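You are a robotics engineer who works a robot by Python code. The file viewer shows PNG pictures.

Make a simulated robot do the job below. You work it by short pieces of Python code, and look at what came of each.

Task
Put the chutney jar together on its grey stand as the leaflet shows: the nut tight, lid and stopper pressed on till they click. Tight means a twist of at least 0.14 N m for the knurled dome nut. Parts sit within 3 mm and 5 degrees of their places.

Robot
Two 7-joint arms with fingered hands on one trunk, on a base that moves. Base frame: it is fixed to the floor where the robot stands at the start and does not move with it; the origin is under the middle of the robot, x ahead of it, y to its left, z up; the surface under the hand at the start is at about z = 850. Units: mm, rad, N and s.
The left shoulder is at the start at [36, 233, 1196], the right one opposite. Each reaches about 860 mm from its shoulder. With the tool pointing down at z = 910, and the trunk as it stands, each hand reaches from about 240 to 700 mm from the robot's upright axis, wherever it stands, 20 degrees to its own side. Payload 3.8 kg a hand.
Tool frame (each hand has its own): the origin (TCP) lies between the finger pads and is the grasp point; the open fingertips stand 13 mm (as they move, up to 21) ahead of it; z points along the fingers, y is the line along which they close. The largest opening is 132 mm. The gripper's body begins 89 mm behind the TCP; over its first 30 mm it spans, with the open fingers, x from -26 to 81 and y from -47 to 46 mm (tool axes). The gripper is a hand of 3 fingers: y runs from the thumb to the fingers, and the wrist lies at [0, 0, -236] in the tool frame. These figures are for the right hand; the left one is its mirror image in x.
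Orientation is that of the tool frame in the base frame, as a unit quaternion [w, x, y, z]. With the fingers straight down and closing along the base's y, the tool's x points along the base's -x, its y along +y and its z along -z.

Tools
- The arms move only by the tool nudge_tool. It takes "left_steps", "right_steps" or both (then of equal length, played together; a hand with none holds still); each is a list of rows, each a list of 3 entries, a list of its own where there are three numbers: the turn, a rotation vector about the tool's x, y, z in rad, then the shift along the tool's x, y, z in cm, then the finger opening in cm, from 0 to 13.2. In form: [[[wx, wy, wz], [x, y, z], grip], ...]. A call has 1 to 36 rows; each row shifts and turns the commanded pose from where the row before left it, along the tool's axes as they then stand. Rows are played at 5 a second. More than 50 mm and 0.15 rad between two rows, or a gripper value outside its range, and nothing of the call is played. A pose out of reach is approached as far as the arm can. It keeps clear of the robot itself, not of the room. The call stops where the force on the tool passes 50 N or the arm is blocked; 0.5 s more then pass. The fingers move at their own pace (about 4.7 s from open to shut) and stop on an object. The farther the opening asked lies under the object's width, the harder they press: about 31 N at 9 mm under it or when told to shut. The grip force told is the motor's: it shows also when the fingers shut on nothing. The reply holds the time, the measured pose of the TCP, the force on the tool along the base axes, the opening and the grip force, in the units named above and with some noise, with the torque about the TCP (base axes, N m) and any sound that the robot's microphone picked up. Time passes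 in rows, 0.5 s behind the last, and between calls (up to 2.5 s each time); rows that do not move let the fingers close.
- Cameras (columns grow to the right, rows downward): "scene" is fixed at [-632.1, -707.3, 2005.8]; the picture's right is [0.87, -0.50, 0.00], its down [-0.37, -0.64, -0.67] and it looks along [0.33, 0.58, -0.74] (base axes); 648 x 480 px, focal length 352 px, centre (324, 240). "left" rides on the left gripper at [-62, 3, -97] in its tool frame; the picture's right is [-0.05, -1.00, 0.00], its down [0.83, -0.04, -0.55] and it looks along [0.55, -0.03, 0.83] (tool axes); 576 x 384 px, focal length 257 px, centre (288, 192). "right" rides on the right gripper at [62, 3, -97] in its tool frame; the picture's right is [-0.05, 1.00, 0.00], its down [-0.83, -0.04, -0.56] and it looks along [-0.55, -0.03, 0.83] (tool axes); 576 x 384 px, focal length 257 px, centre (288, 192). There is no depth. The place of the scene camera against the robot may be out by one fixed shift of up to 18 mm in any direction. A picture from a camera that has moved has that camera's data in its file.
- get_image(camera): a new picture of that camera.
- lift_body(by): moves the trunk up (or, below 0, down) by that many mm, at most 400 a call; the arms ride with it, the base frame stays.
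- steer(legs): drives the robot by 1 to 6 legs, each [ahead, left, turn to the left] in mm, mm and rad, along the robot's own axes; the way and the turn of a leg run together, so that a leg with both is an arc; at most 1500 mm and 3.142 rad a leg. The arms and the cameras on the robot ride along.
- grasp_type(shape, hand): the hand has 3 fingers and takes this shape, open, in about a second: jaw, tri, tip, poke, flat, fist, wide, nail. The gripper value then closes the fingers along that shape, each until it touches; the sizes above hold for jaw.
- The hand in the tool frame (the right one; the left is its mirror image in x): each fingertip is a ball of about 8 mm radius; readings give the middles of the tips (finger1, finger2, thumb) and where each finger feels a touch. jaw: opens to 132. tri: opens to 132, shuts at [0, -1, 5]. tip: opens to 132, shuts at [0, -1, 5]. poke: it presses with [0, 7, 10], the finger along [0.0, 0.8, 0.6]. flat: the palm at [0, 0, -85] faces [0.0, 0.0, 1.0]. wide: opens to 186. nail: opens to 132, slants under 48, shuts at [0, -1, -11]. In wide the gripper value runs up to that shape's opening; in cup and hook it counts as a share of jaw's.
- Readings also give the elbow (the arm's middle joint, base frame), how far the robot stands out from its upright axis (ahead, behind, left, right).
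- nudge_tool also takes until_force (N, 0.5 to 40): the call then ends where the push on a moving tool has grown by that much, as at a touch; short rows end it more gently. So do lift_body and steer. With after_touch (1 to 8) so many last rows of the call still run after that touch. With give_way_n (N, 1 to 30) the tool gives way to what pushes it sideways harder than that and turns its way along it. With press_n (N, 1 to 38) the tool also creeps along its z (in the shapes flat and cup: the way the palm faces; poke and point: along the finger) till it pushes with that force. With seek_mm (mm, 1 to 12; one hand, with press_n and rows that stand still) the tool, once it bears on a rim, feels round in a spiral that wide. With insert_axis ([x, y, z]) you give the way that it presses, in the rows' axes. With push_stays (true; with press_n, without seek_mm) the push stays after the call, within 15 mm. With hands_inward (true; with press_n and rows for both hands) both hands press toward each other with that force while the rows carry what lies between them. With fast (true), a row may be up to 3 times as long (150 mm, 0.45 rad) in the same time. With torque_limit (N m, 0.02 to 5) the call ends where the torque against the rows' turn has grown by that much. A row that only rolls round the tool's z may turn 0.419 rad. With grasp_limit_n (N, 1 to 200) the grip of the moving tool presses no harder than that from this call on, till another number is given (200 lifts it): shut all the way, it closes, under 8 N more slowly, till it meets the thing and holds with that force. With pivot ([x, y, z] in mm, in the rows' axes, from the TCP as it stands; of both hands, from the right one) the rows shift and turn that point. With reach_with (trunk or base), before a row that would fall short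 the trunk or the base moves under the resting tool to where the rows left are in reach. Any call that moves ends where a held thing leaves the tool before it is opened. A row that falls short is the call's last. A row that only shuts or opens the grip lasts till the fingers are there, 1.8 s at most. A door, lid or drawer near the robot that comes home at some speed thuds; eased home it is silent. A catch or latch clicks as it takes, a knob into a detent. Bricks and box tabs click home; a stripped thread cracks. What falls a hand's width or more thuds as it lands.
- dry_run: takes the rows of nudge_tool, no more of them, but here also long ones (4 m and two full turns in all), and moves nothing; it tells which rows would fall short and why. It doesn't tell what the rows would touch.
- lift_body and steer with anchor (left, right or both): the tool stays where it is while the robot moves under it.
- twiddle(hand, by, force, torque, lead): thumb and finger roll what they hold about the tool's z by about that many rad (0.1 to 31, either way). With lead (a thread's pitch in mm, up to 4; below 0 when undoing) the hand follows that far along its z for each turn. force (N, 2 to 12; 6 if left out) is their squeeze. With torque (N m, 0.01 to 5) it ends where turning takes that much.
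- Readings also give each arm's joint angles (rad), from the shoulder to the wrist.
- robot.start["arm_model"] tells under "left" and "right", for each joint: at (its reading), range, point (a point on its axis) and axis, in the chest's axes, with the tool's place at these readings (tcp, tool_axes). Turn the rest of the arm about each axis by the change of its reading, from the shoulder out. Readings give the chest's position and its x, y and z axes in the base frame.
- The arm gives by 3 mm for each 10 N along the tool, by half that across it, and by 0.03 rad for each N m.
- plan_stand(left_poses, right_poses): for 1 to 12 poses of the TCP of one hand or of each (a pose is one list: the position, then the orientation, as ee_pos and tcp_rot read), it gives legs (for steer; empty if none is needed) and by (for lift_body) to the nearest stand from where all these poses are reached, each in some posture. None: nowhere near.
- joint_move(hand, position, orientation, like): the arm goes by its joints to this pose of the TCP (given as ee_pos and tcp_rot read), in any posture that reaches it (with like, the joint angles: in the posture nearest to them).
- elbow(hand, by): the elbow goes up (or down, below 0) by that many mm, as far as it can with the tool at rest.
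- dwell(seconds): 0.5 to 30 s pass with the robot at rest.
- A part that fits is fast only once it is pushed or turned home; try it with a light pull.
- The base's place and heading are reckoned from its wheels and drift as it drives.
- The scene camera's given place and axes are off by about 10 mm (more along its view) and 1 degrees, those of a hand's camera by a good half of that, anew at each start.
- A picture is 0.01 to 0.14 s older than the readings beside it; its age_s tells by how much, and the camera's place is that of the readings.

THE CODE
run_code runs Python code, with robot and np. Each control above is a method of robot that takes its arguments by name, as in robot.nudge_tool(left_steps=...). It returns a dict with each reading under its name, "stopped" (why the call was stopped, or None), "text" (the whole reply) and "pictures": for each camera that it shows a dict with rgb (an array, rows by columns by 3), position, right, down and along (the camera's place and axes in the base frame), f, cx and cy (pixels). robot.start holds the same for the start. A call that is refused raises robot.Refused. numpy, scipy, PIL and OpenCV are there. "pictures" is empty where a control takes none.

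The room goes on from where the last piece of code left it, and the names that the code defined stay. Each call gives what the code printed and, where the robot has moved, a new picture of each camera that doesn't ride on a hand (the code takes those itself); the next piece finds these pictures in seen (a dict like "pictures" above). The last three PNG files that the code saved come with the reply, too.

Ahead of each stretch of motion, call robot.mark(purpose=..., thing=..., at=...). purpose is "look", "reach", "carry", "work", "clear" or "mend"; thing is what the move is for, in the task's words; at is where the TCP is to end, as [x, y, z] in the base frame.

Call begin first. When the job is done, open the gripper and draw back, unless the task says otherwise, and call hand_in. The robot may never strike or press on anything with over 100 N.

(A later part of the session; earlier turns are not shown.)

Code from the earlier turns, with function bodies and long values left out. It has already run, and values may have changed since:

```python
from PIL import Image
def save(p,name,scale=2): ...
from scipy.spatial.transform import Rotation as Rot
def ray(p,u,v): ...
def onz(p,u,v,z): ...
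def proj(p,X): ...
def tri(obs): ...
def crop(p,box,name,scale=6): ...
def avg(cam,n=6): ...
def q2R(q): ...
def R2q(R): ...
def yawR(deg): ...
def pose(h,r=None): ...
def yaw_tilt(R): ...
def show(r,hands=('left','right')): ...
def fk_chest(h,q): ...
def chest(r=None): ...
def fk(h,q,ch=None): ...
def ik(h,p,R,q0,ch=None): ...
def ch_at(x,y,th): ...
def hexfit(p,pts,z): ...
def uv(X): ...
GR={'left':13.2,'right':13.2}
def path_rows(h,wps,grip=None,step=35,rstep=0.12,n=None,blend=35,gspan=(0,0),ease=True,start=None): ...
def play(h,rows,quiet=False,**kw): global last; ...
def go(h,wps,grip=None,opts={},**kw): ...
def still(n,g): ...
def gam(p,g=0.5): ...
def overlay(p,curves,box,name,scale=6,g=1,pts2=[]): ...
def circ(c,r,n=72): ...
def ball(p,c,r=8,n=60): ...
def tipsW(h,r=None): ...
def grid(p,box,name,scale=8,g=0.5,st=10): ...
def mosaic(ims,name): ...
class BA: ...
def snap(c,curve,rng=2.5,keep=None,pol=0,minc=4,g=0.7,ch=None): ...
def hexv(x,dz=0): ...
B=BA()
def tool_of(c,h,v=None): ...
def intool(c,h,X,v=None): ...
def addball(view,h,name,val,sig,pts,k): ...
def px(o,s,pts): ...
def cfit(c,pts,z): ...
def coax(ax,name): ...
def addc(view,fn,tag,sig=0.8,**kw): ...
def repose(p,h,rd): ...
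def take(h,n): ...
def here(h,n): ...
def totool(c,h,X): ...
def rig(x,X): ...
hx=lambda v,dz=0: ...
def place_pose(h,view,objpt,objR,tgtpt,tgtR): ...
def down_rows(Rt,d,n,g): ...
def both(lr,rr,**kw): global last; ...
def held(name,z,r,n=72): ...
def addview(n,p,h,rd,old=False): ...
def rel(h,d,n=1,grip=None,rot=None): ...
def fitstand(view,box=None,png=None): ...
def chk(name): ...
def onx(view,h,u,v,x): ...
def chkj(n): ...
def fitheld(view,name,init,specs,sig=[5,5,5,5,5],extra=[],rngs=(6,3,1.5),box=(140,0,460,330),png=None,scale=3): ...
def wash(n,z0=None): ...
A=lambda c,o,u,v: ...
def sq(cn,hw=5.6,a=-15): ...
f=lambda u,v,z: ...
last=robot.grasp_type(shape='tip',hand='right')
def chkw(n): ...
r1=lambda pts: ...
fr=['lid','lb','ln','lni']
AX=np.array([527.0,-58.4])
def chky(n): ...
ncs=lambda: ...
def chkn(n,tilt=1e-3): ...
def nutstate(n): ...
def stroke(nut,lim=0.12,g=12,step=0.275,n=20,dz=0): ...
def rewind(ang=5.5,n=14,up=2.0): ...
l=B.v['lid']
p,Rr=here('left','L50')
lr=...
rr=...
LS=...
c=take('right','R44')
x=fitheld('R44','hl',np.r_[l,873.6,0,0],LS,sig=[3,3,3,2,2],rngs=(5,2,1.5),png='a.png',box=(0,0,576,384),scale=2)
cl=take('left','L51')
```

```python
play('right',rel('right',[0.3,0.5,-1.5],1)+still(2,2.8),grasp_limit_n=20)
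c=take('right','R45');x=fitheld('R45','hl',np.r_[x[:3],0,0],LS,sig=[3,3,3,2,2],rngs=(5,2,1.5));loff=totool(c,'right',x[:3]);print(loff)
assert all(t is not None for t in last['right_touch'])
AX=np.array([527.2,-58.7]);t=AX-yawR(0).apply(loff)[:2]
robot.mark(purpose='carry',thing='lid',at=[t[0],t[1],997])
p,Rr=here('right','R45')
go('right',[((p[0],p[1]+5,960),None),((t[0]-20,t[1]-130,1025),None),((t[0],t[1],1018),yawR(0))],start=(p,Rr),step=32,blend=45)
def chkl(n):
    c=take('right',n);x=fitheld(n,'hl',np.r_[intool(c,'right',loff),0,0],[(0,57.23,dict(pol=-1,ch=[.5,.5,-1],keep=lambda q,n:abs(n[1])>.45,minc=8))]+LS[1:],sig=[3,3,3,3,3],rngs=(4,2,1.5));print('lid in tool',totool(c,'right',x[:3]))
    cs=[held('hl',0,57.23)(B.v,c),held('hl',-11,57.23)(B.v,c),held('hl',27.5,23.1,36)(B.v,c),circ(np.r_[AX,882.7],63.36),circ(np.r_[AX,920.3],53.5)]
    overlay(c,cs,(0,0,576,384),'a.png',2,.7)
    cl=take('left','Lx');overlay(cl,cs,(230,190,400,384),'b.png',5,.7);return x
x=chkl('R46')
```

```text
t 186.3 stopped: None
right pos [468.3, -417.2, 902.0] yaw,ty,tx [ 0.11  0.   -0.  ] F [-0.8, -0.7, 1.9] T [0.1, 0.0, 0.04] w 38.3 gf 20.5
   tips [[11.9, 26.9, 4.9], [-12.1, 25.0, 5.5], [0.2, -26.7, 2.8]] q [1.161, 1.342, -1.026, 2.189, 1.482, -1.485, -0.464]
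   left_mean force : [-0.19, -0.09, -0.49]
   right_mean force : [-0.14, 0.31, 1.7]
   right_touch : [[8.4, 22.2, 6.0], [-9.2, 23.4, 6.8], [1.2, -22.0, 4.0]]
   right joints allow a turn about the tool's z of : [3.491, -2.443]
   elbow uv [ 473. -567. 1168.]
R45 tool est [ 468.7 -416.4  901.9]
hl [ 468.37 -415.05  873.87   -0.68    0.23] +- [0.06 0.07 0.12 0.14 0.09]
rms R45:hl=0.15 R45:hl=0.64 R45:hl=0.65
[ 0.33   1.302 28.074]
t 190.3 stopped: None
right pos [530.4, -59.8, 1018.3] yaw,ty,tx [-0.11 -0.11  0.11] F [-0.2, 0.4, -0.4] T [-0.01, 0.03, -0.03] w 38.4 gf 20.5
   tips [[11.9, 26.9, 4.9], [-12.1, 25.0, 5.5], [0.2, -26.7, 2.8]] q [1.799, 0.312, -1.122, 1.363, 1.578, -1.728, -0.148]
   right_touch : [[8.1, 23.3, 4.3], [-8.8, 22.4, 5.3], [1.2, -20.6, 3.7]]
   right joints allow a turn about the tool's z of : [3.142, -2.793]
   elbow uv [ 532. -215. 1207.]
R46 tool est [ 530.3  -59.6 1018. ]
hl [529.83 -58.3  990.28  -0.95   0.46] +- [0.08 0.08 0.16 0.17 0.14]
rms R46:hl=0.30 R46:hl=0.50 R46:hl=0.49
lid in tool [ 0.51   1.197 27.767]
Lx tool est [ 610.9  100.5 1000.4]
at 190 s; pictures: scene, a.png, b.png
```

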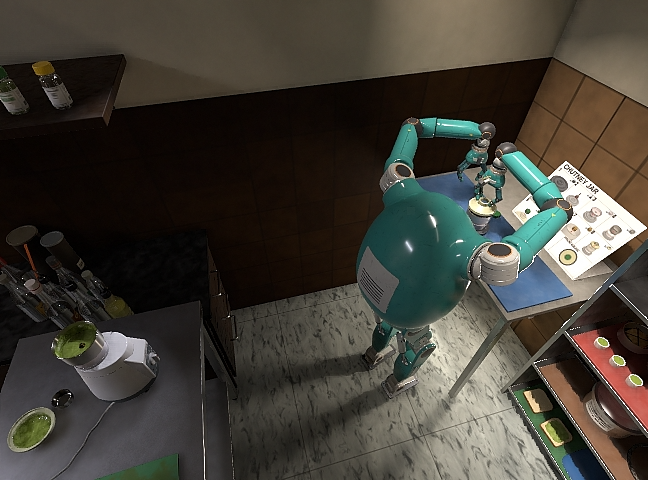

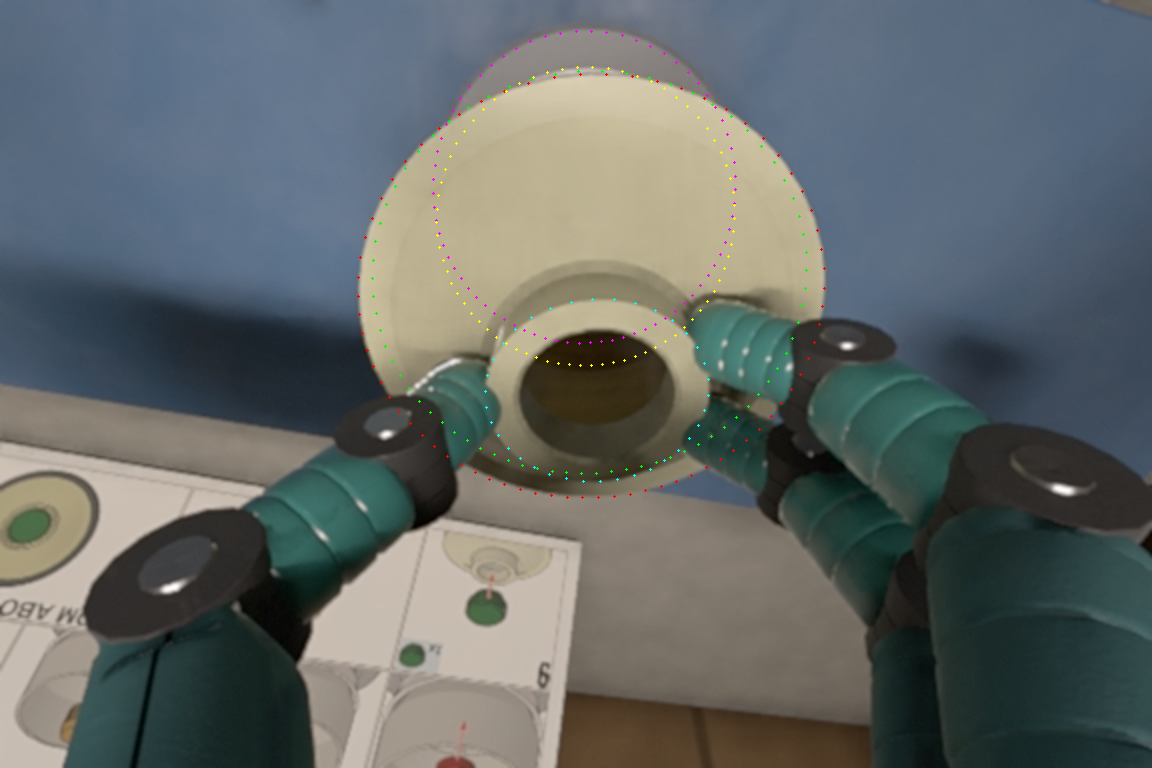

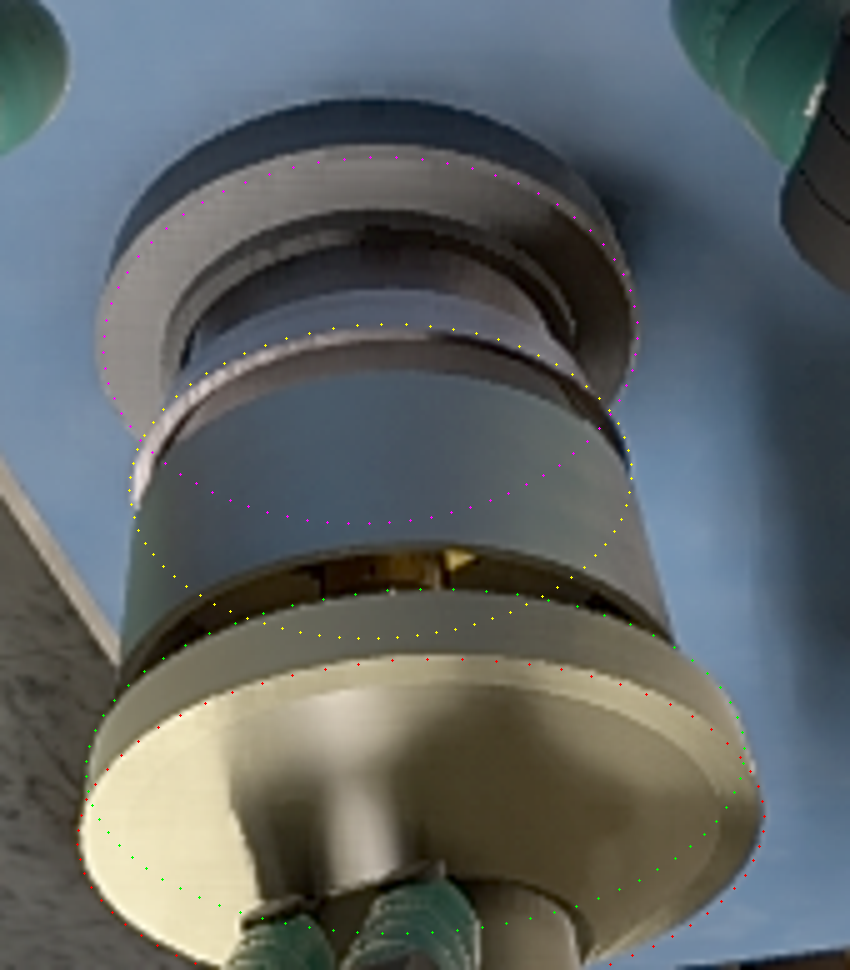

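```python
import inspect
print(LS, loff, AX, GR)
chkl('R47')
```

```text
[(0, 57.23, {'pol': -1, 'ch': [1, 0, -0.5], 'keep': <function <lambda> at 0x7fb23317bce0>, 'minc': 10}), (27.5, 23.1, {'pol': -1, 'keep': <function <lambda> at 0x7fb233178680>}), (27.5, 16.3, {'pol': 1, 'keep': <function <lambda> at 0x7fb2331785e0>})] [ 0.33   1.302 28.074] [527.2 -58.7] {'left': 5.4, 'right': 2.8}
R47 tool est [ 530.3  -59.6 1018. ]
hl [529.83 -58.31 990.29  -0.97   0.45] +- [0.08 0.08 0.16 0.17 0.14]
rms R47:hl=0.33 R47:hl=0.49 R47:hl=0.50
lid in tool [ 0.508  1.189 27.754]
Lx tool est [ 610.9  100.5 1000.4]
at 190 s; pictures: a.png, b.png
```

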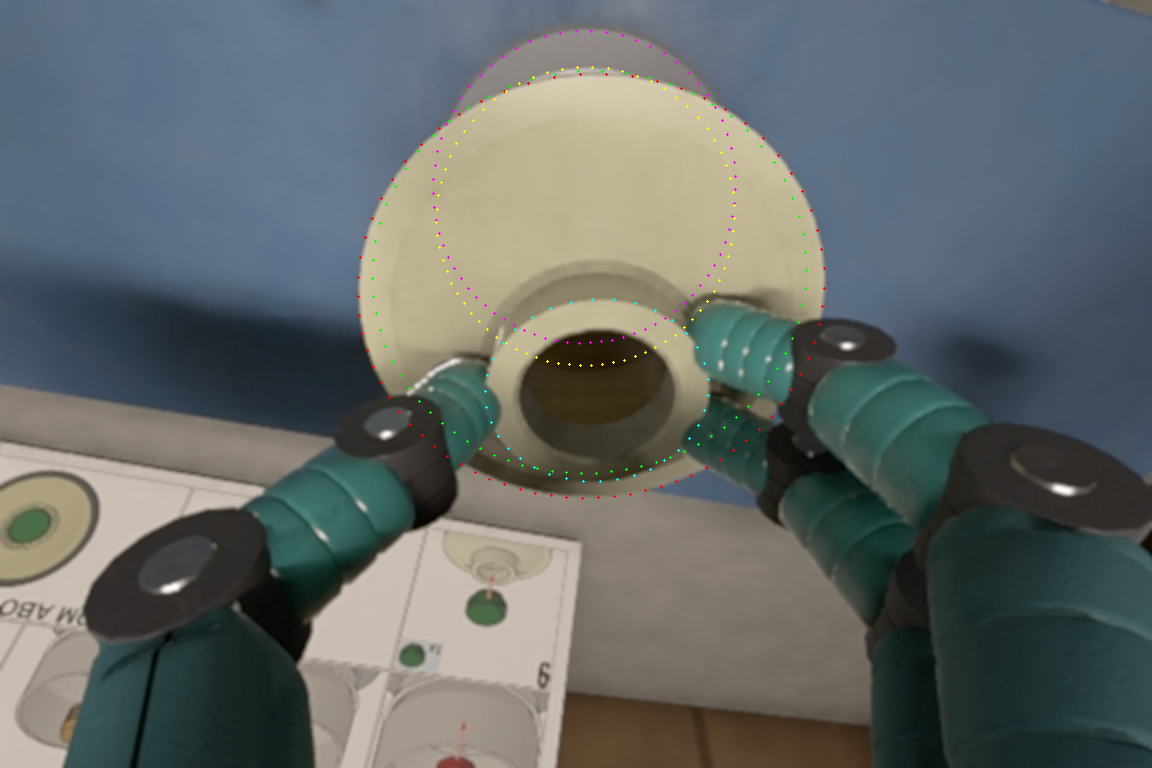

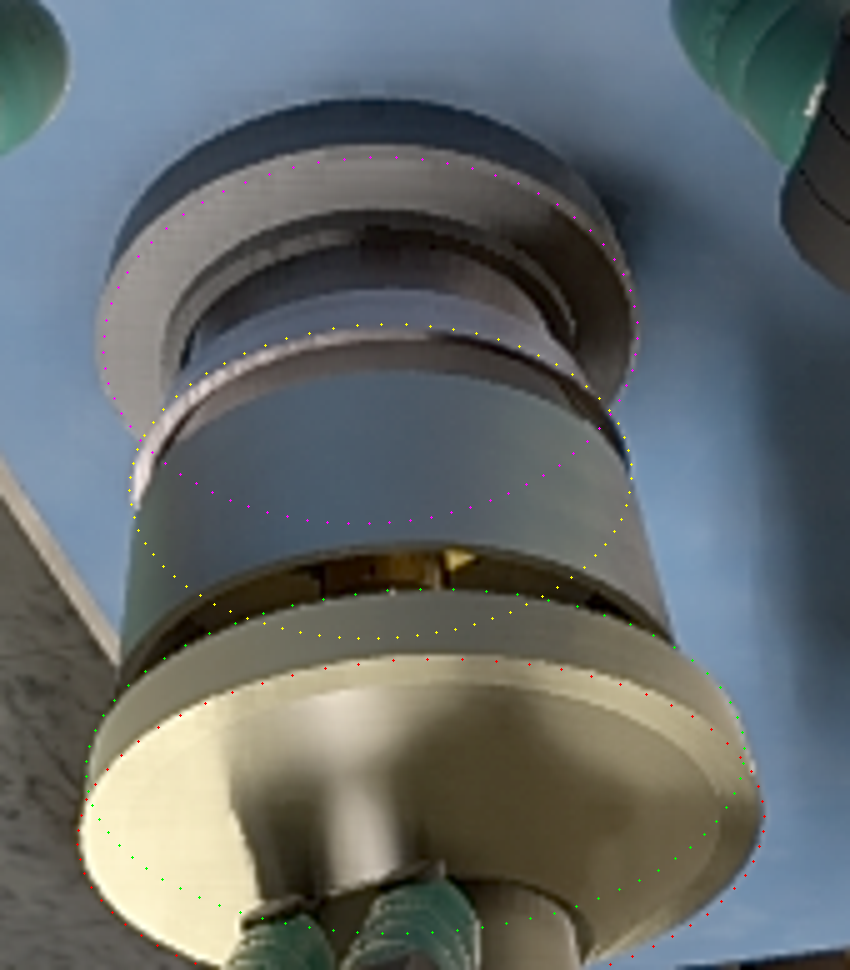

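```python
x=B.v['hl'].copy()
oR=Rot.from_rotvec(np.radians([x[3],x[4],0]))
p,Rt=place_pose('right','R47',x[:3],oR,np.r_[AX,965.3+11+3.0],Rot.identity())
print(p,yaw_tilt(Rt))
robot.mark(purpose='carry',thing='lid',at=[float(p[0]),float(p[1]),float(p[2]-4)])
go('right',[(p,Rt)],n=4,start=here('right','R47'))
chkl('R48')
```

```text
[ 527.431  -60.415 1007.031] [-0.11 -0.57  1.09]
t 191.4 stopped: None
right pos [525.9, -62.2, 1004.3] yaw,ty,tx [ 0.12 -0.46  0.57] F [-1.0, 0.0, -0.2] T [0.0, 0.01, 0.0] w 38.4 gf 20.3
   tips [[11.9, 26.9, 4.9], [-12.1, 25.0, 5.5], [0.2, -26.7, 2.8]] q [1.772, 0.325, -1.131, 1.408, 1.559, -1.707, -0.127]
   right_touch : [[8.5, 22.6, 5.4], [-9.4, 21.3, 5.7], [1.0, -21.2, 3.4]]
   right joints allow a turn about the tool's z of : [3.142, -2.793]
   elbow uv [ 534. -222. 1198.]
R48 tool est [ 526.4  -62.1 1005.2]
hl [526.11 -60.53 977.29  -0.45   0.22] +- [0.08 0.08 0.16 0.17 0.12]
rms R48:hl=0.33 R48:hl=0.46 R48:hl=0.56
lid in tool [ 0.486  1.24  27.931]
Lx tool est [ 610.9  100.3 1000.7]
at 191 s; pictures: scene, a.png, b.png
```

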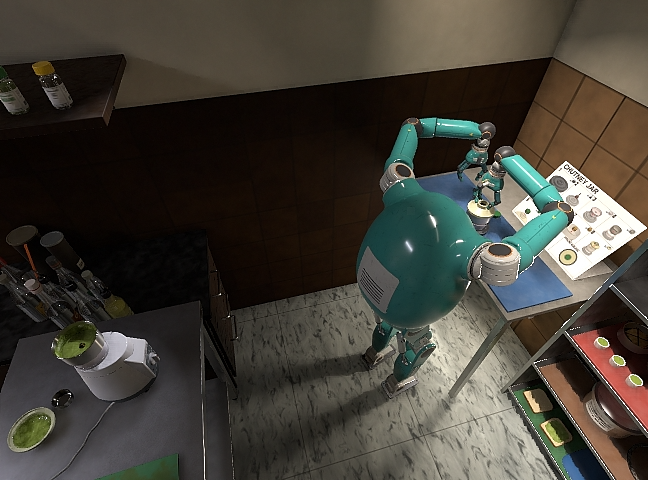

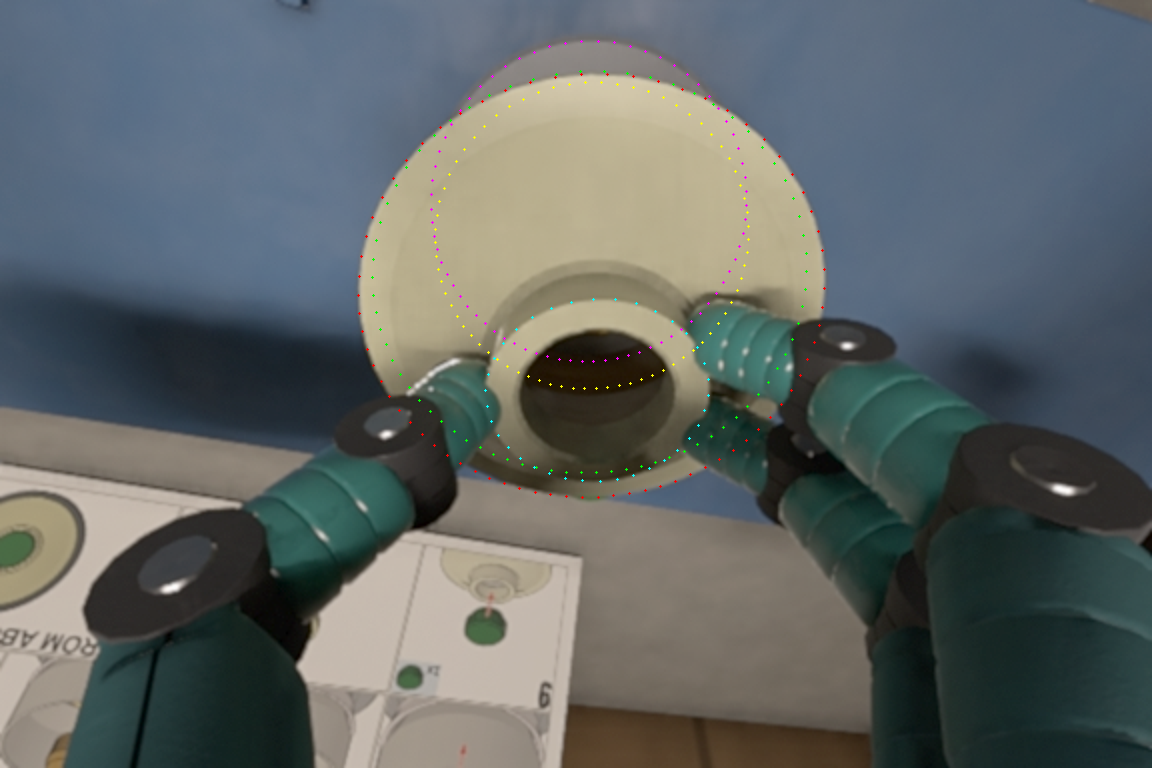

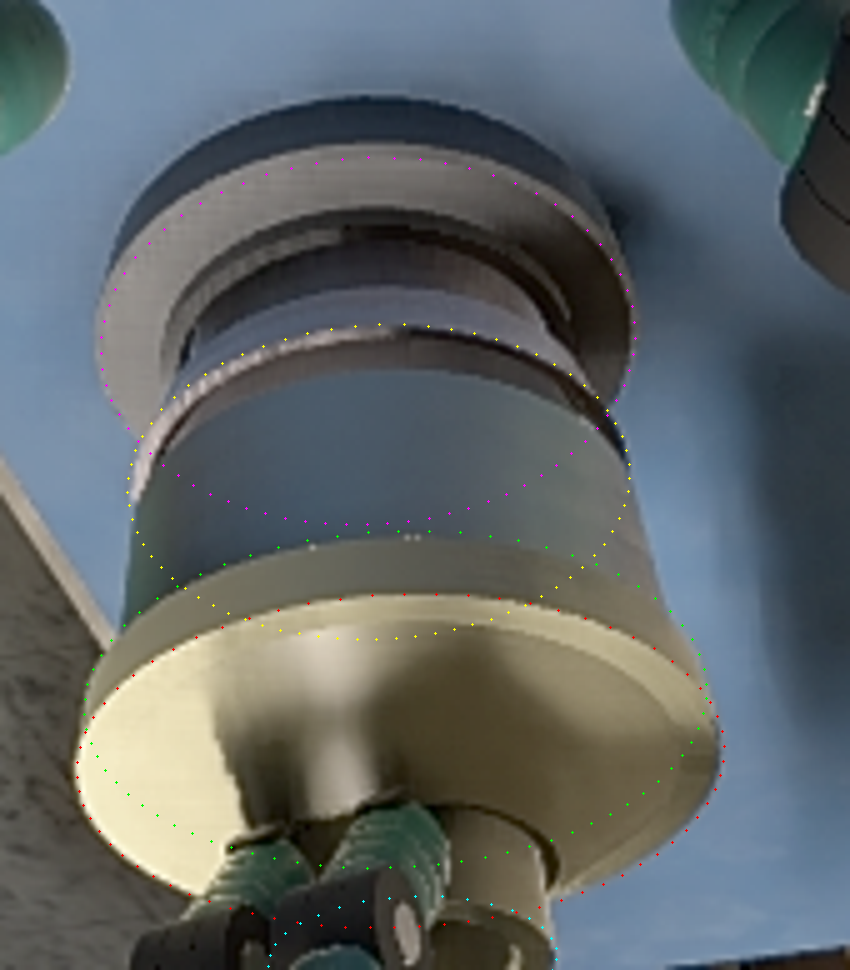

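```python
play('right',rel('right',[1.1,1.8,0.0],1))
x=chkl('R49')
```

```text
t 192.0 stopped: None
right pos [527.9, -59.6, 1006.0] yaw,ty,tx [ 0.01 -0.57  1.03] F [0.0, 0.3, 0.1] T [0.02, -0.01, 0.02] w 38.4 gf 19.6
   tips [[11.9, 26.9, 4.9], [-12.1, 25.0, 5.5], [0.2, -26.7, 2.8]] q [1.772, 0.321, -1.129, 1.405, 1.553, -1.7, -0.129]
   right_touch : [[7.9, 22.5, 5.0], [-9.5, 21.9, 6.1], [1.7, -21.4, 4.2]]
   right joints allow a turn about the tool's z of : [3.142, -2.793]
   elbow uv [ 533. -220. 1198.]
R49 tool est [ 527.6  -58.9 1005.9]
hl [527.33 -57.16 978.02   0.06   0.19] +- [0.08 0.08 0.15 0.16 0.12]
rms R49:hl=0.42 R49:hl=0.44 R49:hl=0.52
lid in tool [ 0.528  1.266 27.954]
Lx tool est [ 610.9  100.4 1000.7]
at 192 s; pictures: scene, a.png, b.png
```

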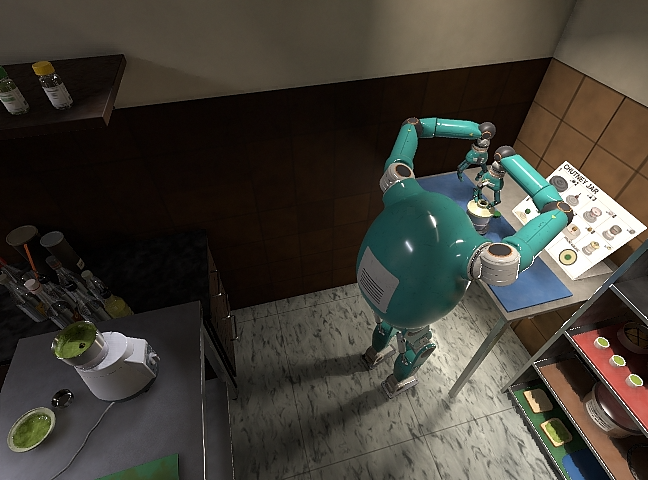

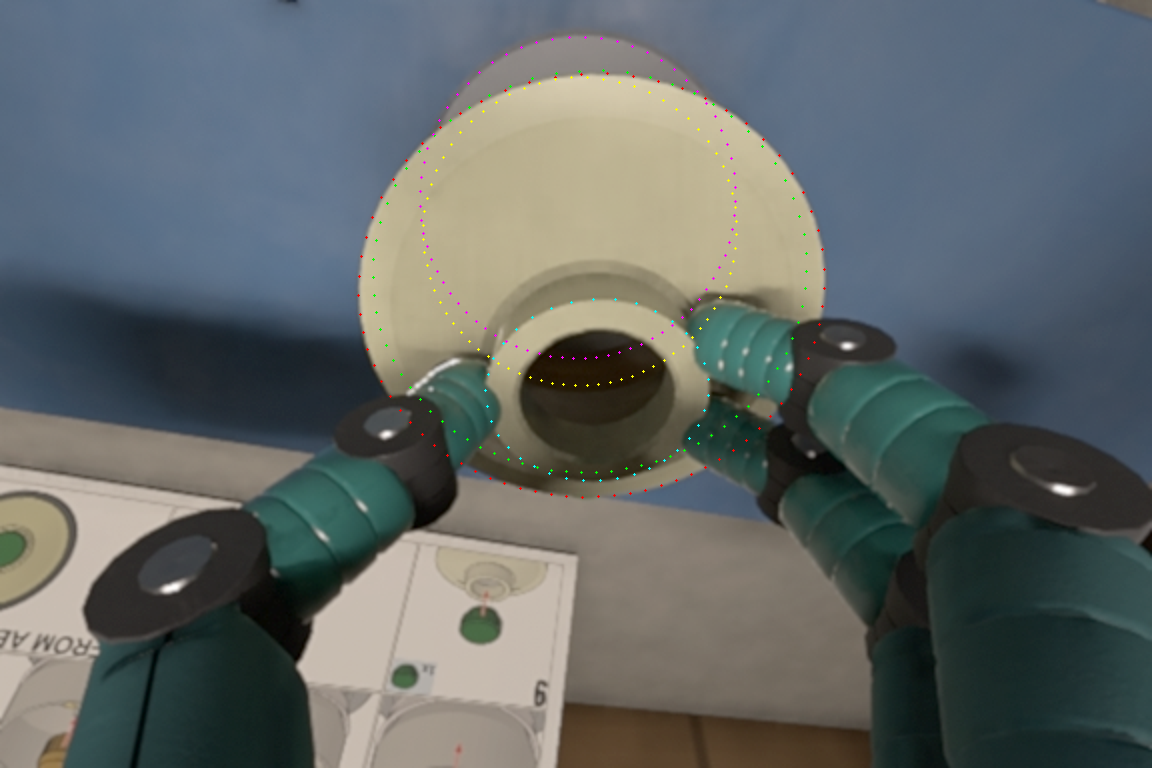

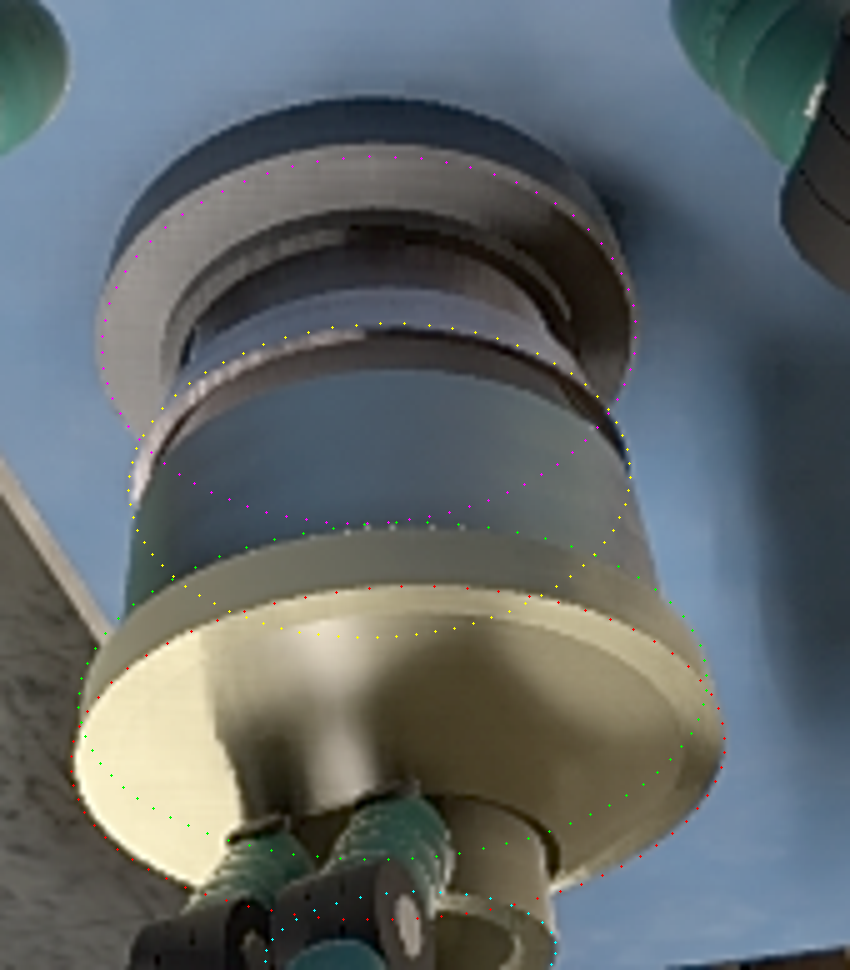

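```python
rows=rel('right',[-0.1,-1.1,-0.5],1)+rel('right',[0,0,-11],8)
play('right',rows,until_force=4)
x=chkl('R50')
```

```text
t 194.1 stopped: stopped in row 8 (right hand): the force on the tool changed by as much as was asked; the commanded pose now lies on the row's line, as far along as the tool got
right pos [527.3, -58.9, 998.6] yaw,ty,tx [-0.11 -0.57  1.03] F [0.5, 1.4, 1.0] T [-0.01, 0.01, -0.05] w 38.5 gf 19.9
   tips [[11.9, 26.9, 4.9], [-12.1, 25.0, 5.5], [0.2, -26.7, 2.8]] q [1.759, 0.321, -1.134, 1.41, 1.545, -1.691, -0.127]
   right_touch : [[7.7, 23.0, 5.2], [-9.0, 22.3, 6.7], [0.4, -21.4, 4.4]]
   right joints allow a turn about the tool's z of : [3.142, -2.793]
   stopped in row 8 (right hand) : the force on the tool changed by as much as was asked; the commanded pose now lies on the row's line, as far along as the tool got
   elbow uv [ 535. -221. 1193.]
R50 tool est [527.2 -59.2 998.8]
hl [526.98 -57.51 970.86   0.1    0.41] +- [0.08 0.08 0.14 0.16 0.11]
rms R50:hl=0.57 R50:hl=0.46 R50:hl=0.55
lid in tool [ 0.544  1.223 27.973]
Lx tool est [ 610.8  100.2 1000.6]
at 194 s; pictures: scene, a.png, b.png
```

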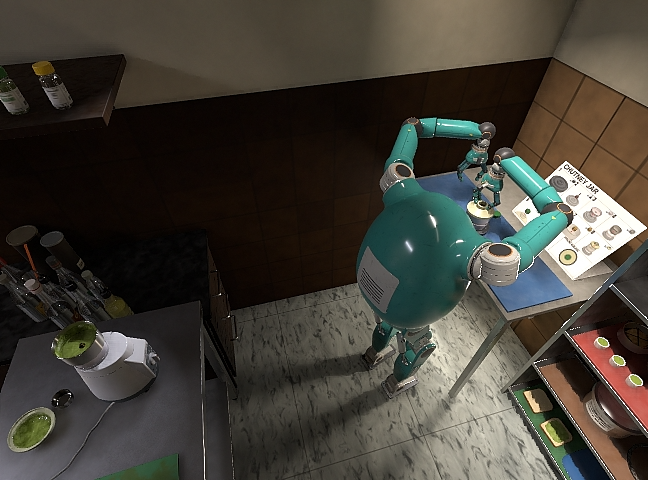

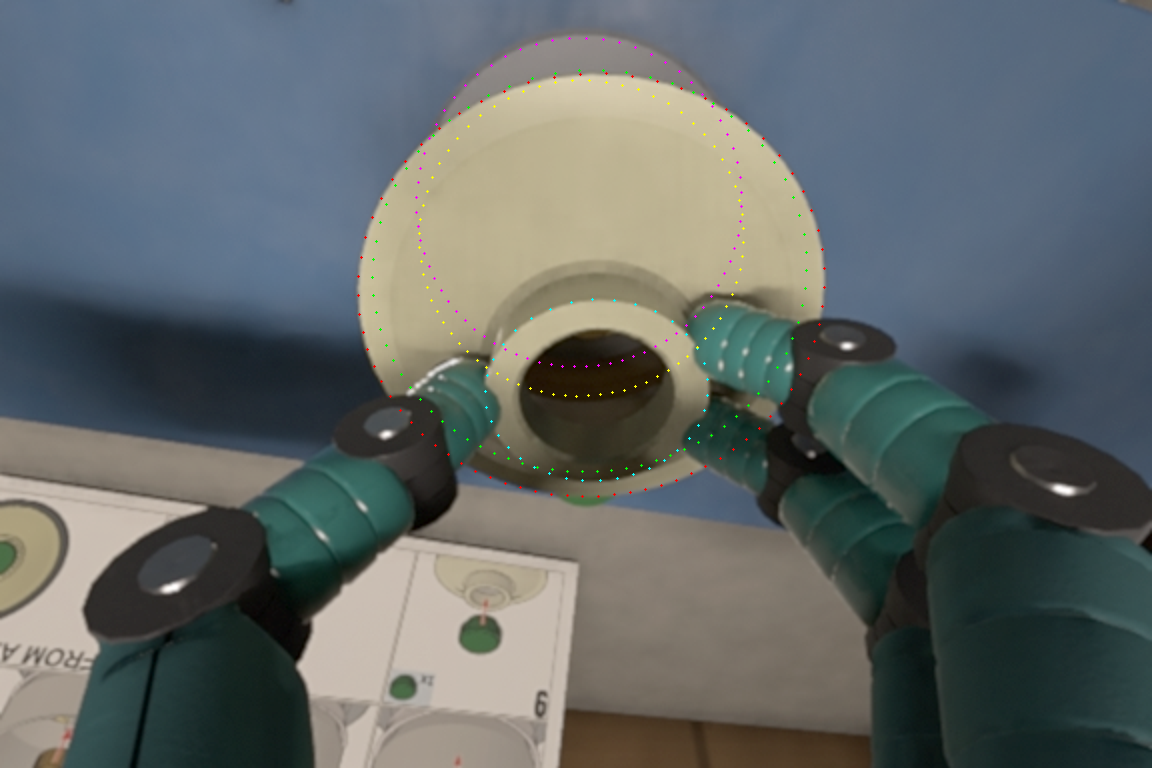

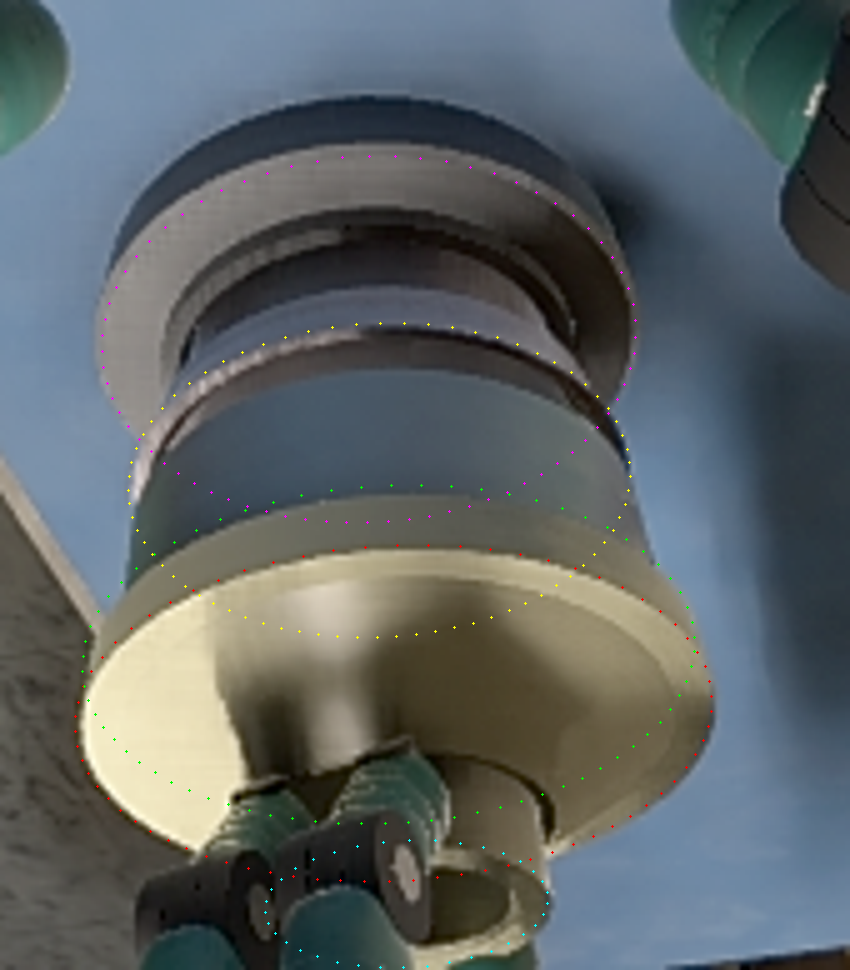

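```python
robot.mark(purpose='work',thing='lid',at=[527.3,-59.0,996.0])
r=play('right',still(10,GR['right']),press_n=22)
print(r['text'])
x=chkl('R51')
```

```text
t 196.2 stopped: None
right pos [527.7, -60.1, 996.1] yaw,ty,tx [ 0.01 -0.92  1.6 ] F [0.2, -2.8, 20.9] T [0.1, 0.01, 0.04] w 39.4 gf 20.1
   tips [[12.0, 26.9, 4.4], [-12.1, 26.2, 4.2], [0.2, -26.7, 2.8]] q [1.751, 0.323, -1.133, 1.415, 1.534, -1.682, -0.129]
   left_mean force : [-0.07, -0.08, -0.08]
   right_mean force : [0.41, -2.48, 18.4]
   right_touch : [[9.0, 23.8, 7.9], [-9.8, 23.1, 8.3], [0.8, -21.7, 3.8]]
   right joints allow a turn about the tool's z of : [3.142, -2.793]
   heard : snap
   elbow uv [ 535. -225. 1189.]
time_s: 196.2
left_ee_pos: [609.5, 100.1, 1001.1]
left_tcp_rot: [0.003, -0.462, 0.887, -0.003]
left_contact_force: [-0.3, -0.1, -0.2]
left_mean force: [-0.07, -0.08, -0.08]
left_ft_torque: [0.0, 0.03, -0.04]
left_width: 53.7
left_grasp_force: 0.1
left_shape: tip
left_fingertips: [[-12.3, 34.8, 4.2], [11.9, 33.3, 5.2], [0.2, -36.7, 3.5]]
left_joint angles: [1.573, 1.157, -1.189, 1.597, -1.468, 1.611, 0.18]
left_elbow: [378.6, 292.7, 1219.8]
right_ee_pos: [527.7, -60.1, 996.1]
right_tcp_rot: [0.008, 0.0, 1.0, 0.014]
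right_contact_force: [0.2, -2.8, 20.9]
right_mean force: [0.41, -2.48, 18.4]
right_ft_torque: [0.1, 0.01, 0.04]
right_width: 39.4
right_grasp_force: 20.1
right_shape: tip
right_fingertips: [[12.0, 26.9, 4.4], [-12.1, 26.2, 4.2], [0.2, -26.7, 2.8]]
right_touch: [[9.0, 23.8, 7.9], [-9.8, 23.1, 8.3], [0.8, -21.7, 3.8]]
right_joint angles: [1.751, 0.323, -1.133, 1.415, 1.534, -1.682, -0.129]
right_elbow: [458.4, -355.3, 1189.4]
right joints allow a turn about the tool's z of: [3.142, -2.793]
trunk travel left (down, up): [-469.0, 12.0]
robot x, y, heading: [98.7, -156.6, 0.0]
stands out: [574.0, 280.0, 517.0, 306.0]
chest position: [91.9, -158.1, 1173.5]
chest axes: [[0.9836, -0.0014, -0.1802], [0.0015, 1.0, 0.0005], [0.1802, -0.0008, 0.9836]]
heard: snap
R51 tool est [527.2 -59.8 996.4]
hl [527.05 -58.64 969.13   0.21   0.4 ] +- [0.08 0.08 0.16 0.17 0.11]
rms R51:hl=0.59 R51:hl=0.54 R51:hl=0.49
lid in tool [ 0.601  0.346 27.259]
Lx tool est [ 609.8   99.7 1000.9]
at 196 s; pictures: scene, a.png, b.png
```

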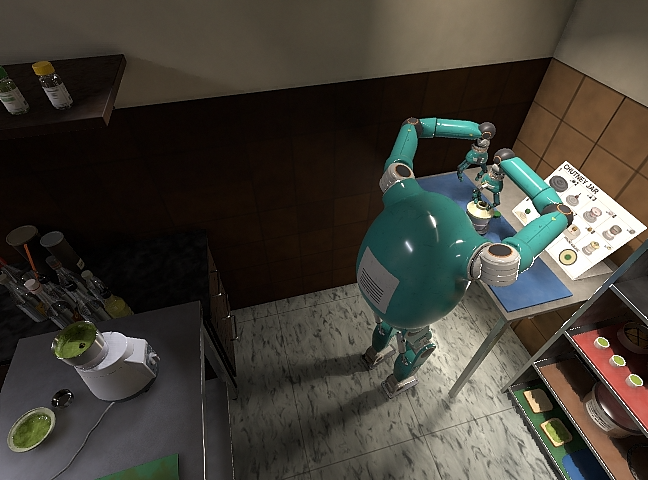

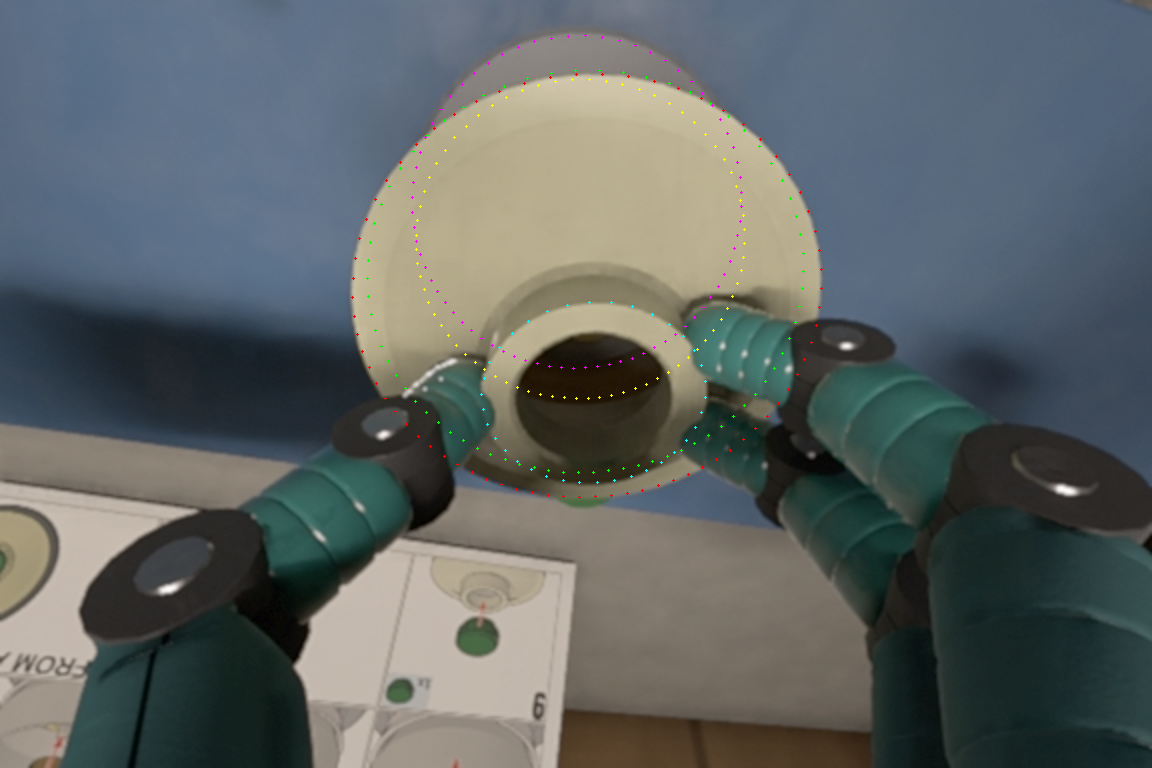

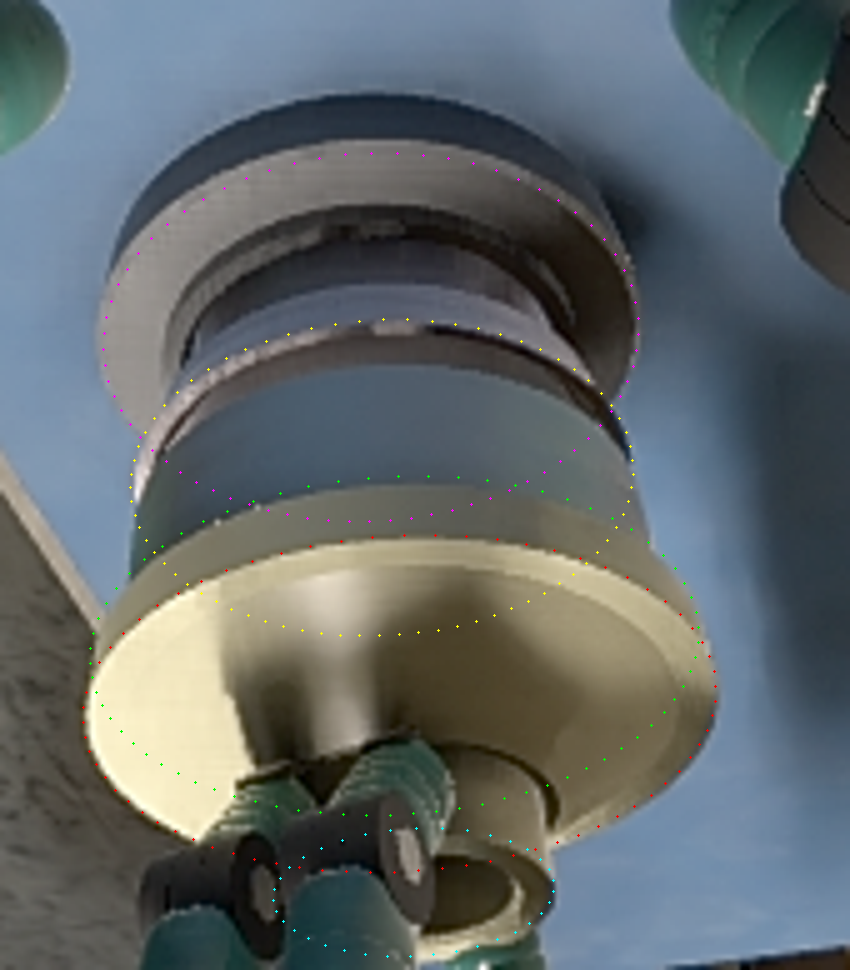

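```python
cl0=take('left','Lp0')
r=play('right',rel('right',[0,0.3,2.0],2)+still(3,GR['right']))
x=chkl('R52')
```

```text
Lp0 tool est [ 609.8   99.7 1000.9]
t 197.3 stopped: None
right pos [527.7, -60.0, 996.2] yaw,ty,tx [-0.11 -0.8   1.26] F [-0.2, -4.2, 17.2] T [0.07, 0.02, 0.05] w 39.4 gf 19.8
   tips [[12.0, 25.9, 3.8], [-12.1, 26.2, 4.2], [0.1, -27.2, 3.9]] q [1.752, 0.319, -1.133, 1.412, 1.534, -1.686, -0.127]
   left_mean force : [0.4, -0.28, -0.15]
   right_mean force : [0.51, -3.61, 16.63]
   right_touch : [[8.7, 22.3, 8.4], [-8.7, 22.1, 8.1], [1.2, -21.8, 3.2]]
   right joints allow a turn about the tool's z of : [3.142, -2.793]
   elbow uv [ 531. -223. 1195.]
R52 tool est [527.  -59.9 996.8]
hl [526.82 -58.92 969.58   0.12   0.5 ] +- [0.08 0.08 0.16 0.17 0.11]
rms R52:hl=0.59 R52:hl=0.55 R52:hl=0.51
lid in tool [ 0.605  0.373 27.275]
Lx tool est [ 610.1   99.7 1001.1]
at 197 s; pictures: scene, a.png, b.png
```

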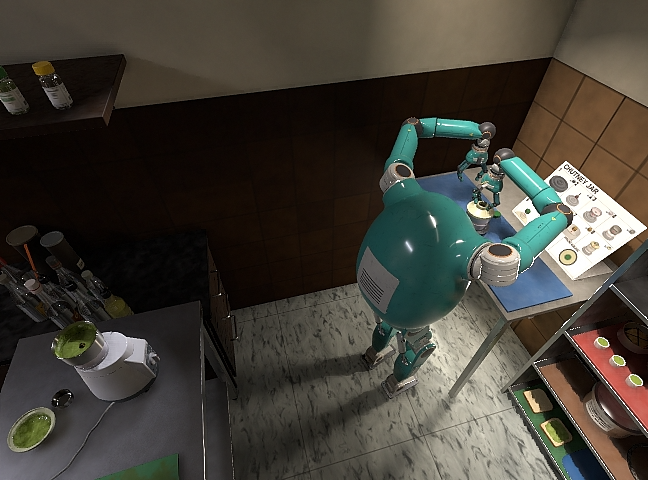

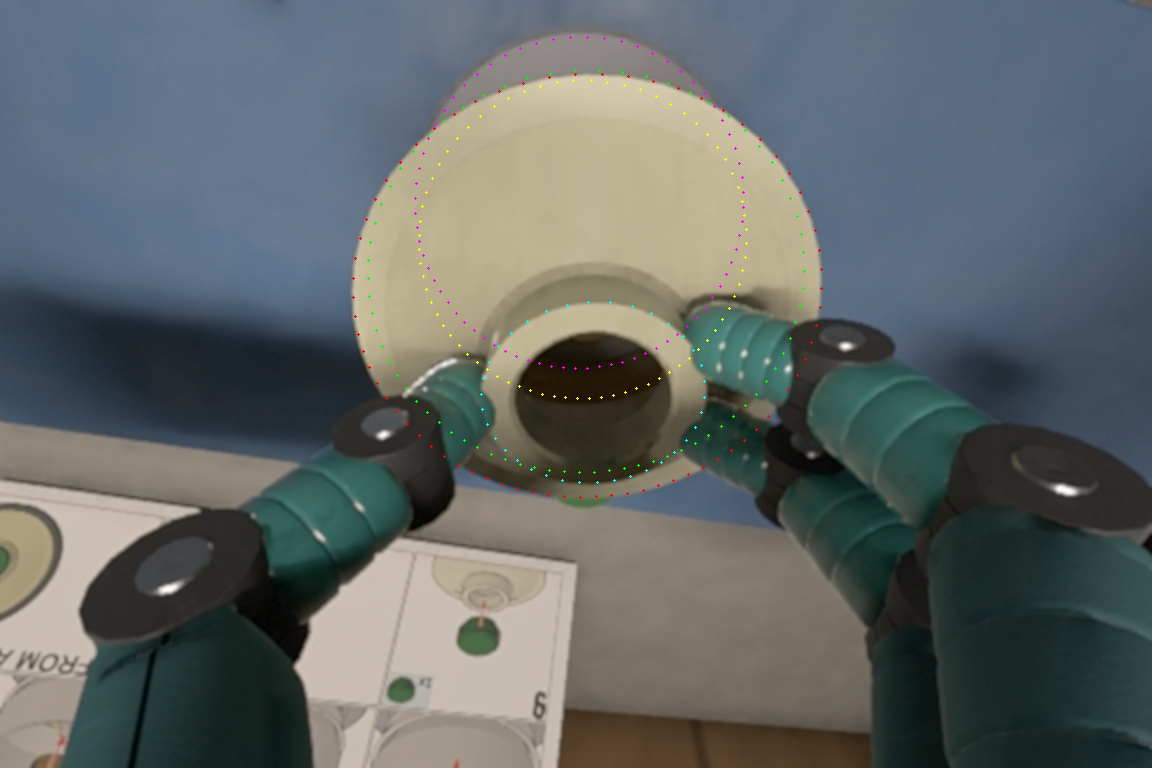

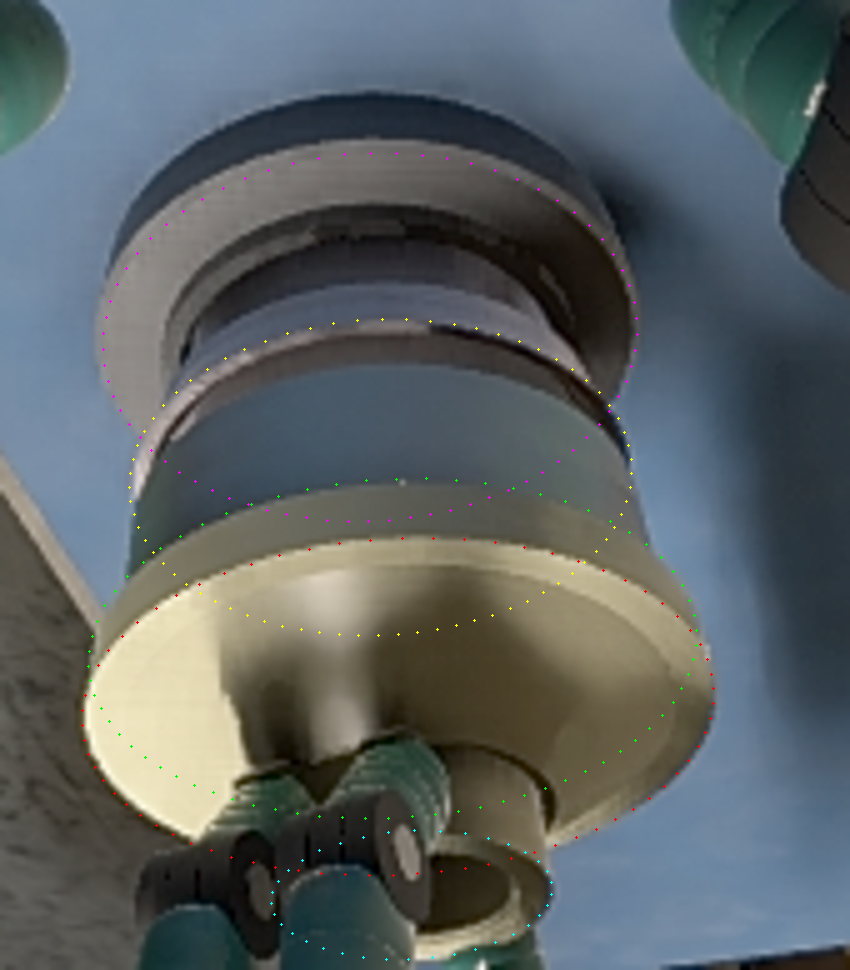

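```python
r=play('right',rel('right',[0,-0.8,7.5],4)+still(3,GR['right']))
x=chkl('R53')
```

```text
t 198.8 stopped: None
right pos [526.9, -60.2, 998.0] yaw,ty,tx [-0.11 -0.69  1.03] F [0.6, 0.5, 1.1] T [-0.01, 0.0, -0.02] w 39.1 gf 20.6
   tips [[11.8, 26.5, 3.6], [-12.2, 25.8, 5.4], [0.2, -26.8, 3.1]] q [1.756, 0.319, -1.133, 1.412, 1.538, -1.693, -0.127]
   left_mean force : [-0.06, -0.1, 0.15]
   right_mean force : [-0.18, -0.06, 1.32]
   right_touch : [[8.0, 22.9, 6.0], [-9.3, 22.1, 6.1], [1.3, -20.6, 4.8]]
   right joints allow a turn about the tool's z of : [3.142, -2.793]
   elbow uv [ 535. -223. 1191.]
R53 tool est [526.9 -60.  998.4]
hl [526.62 -58.55 970.45   0.27   0.5 ] +- [0.08 0.08 0.15 0.17 0.11]
rms R53:hl=0.47 R53:hl=0.56 R53:hl=0.59
lid in tool [ 0.594  0.98  27.958]
Lx tool est [ 610.8  101.  1002.3]
at 199 s; pictures: scene, a.png, b.png
```

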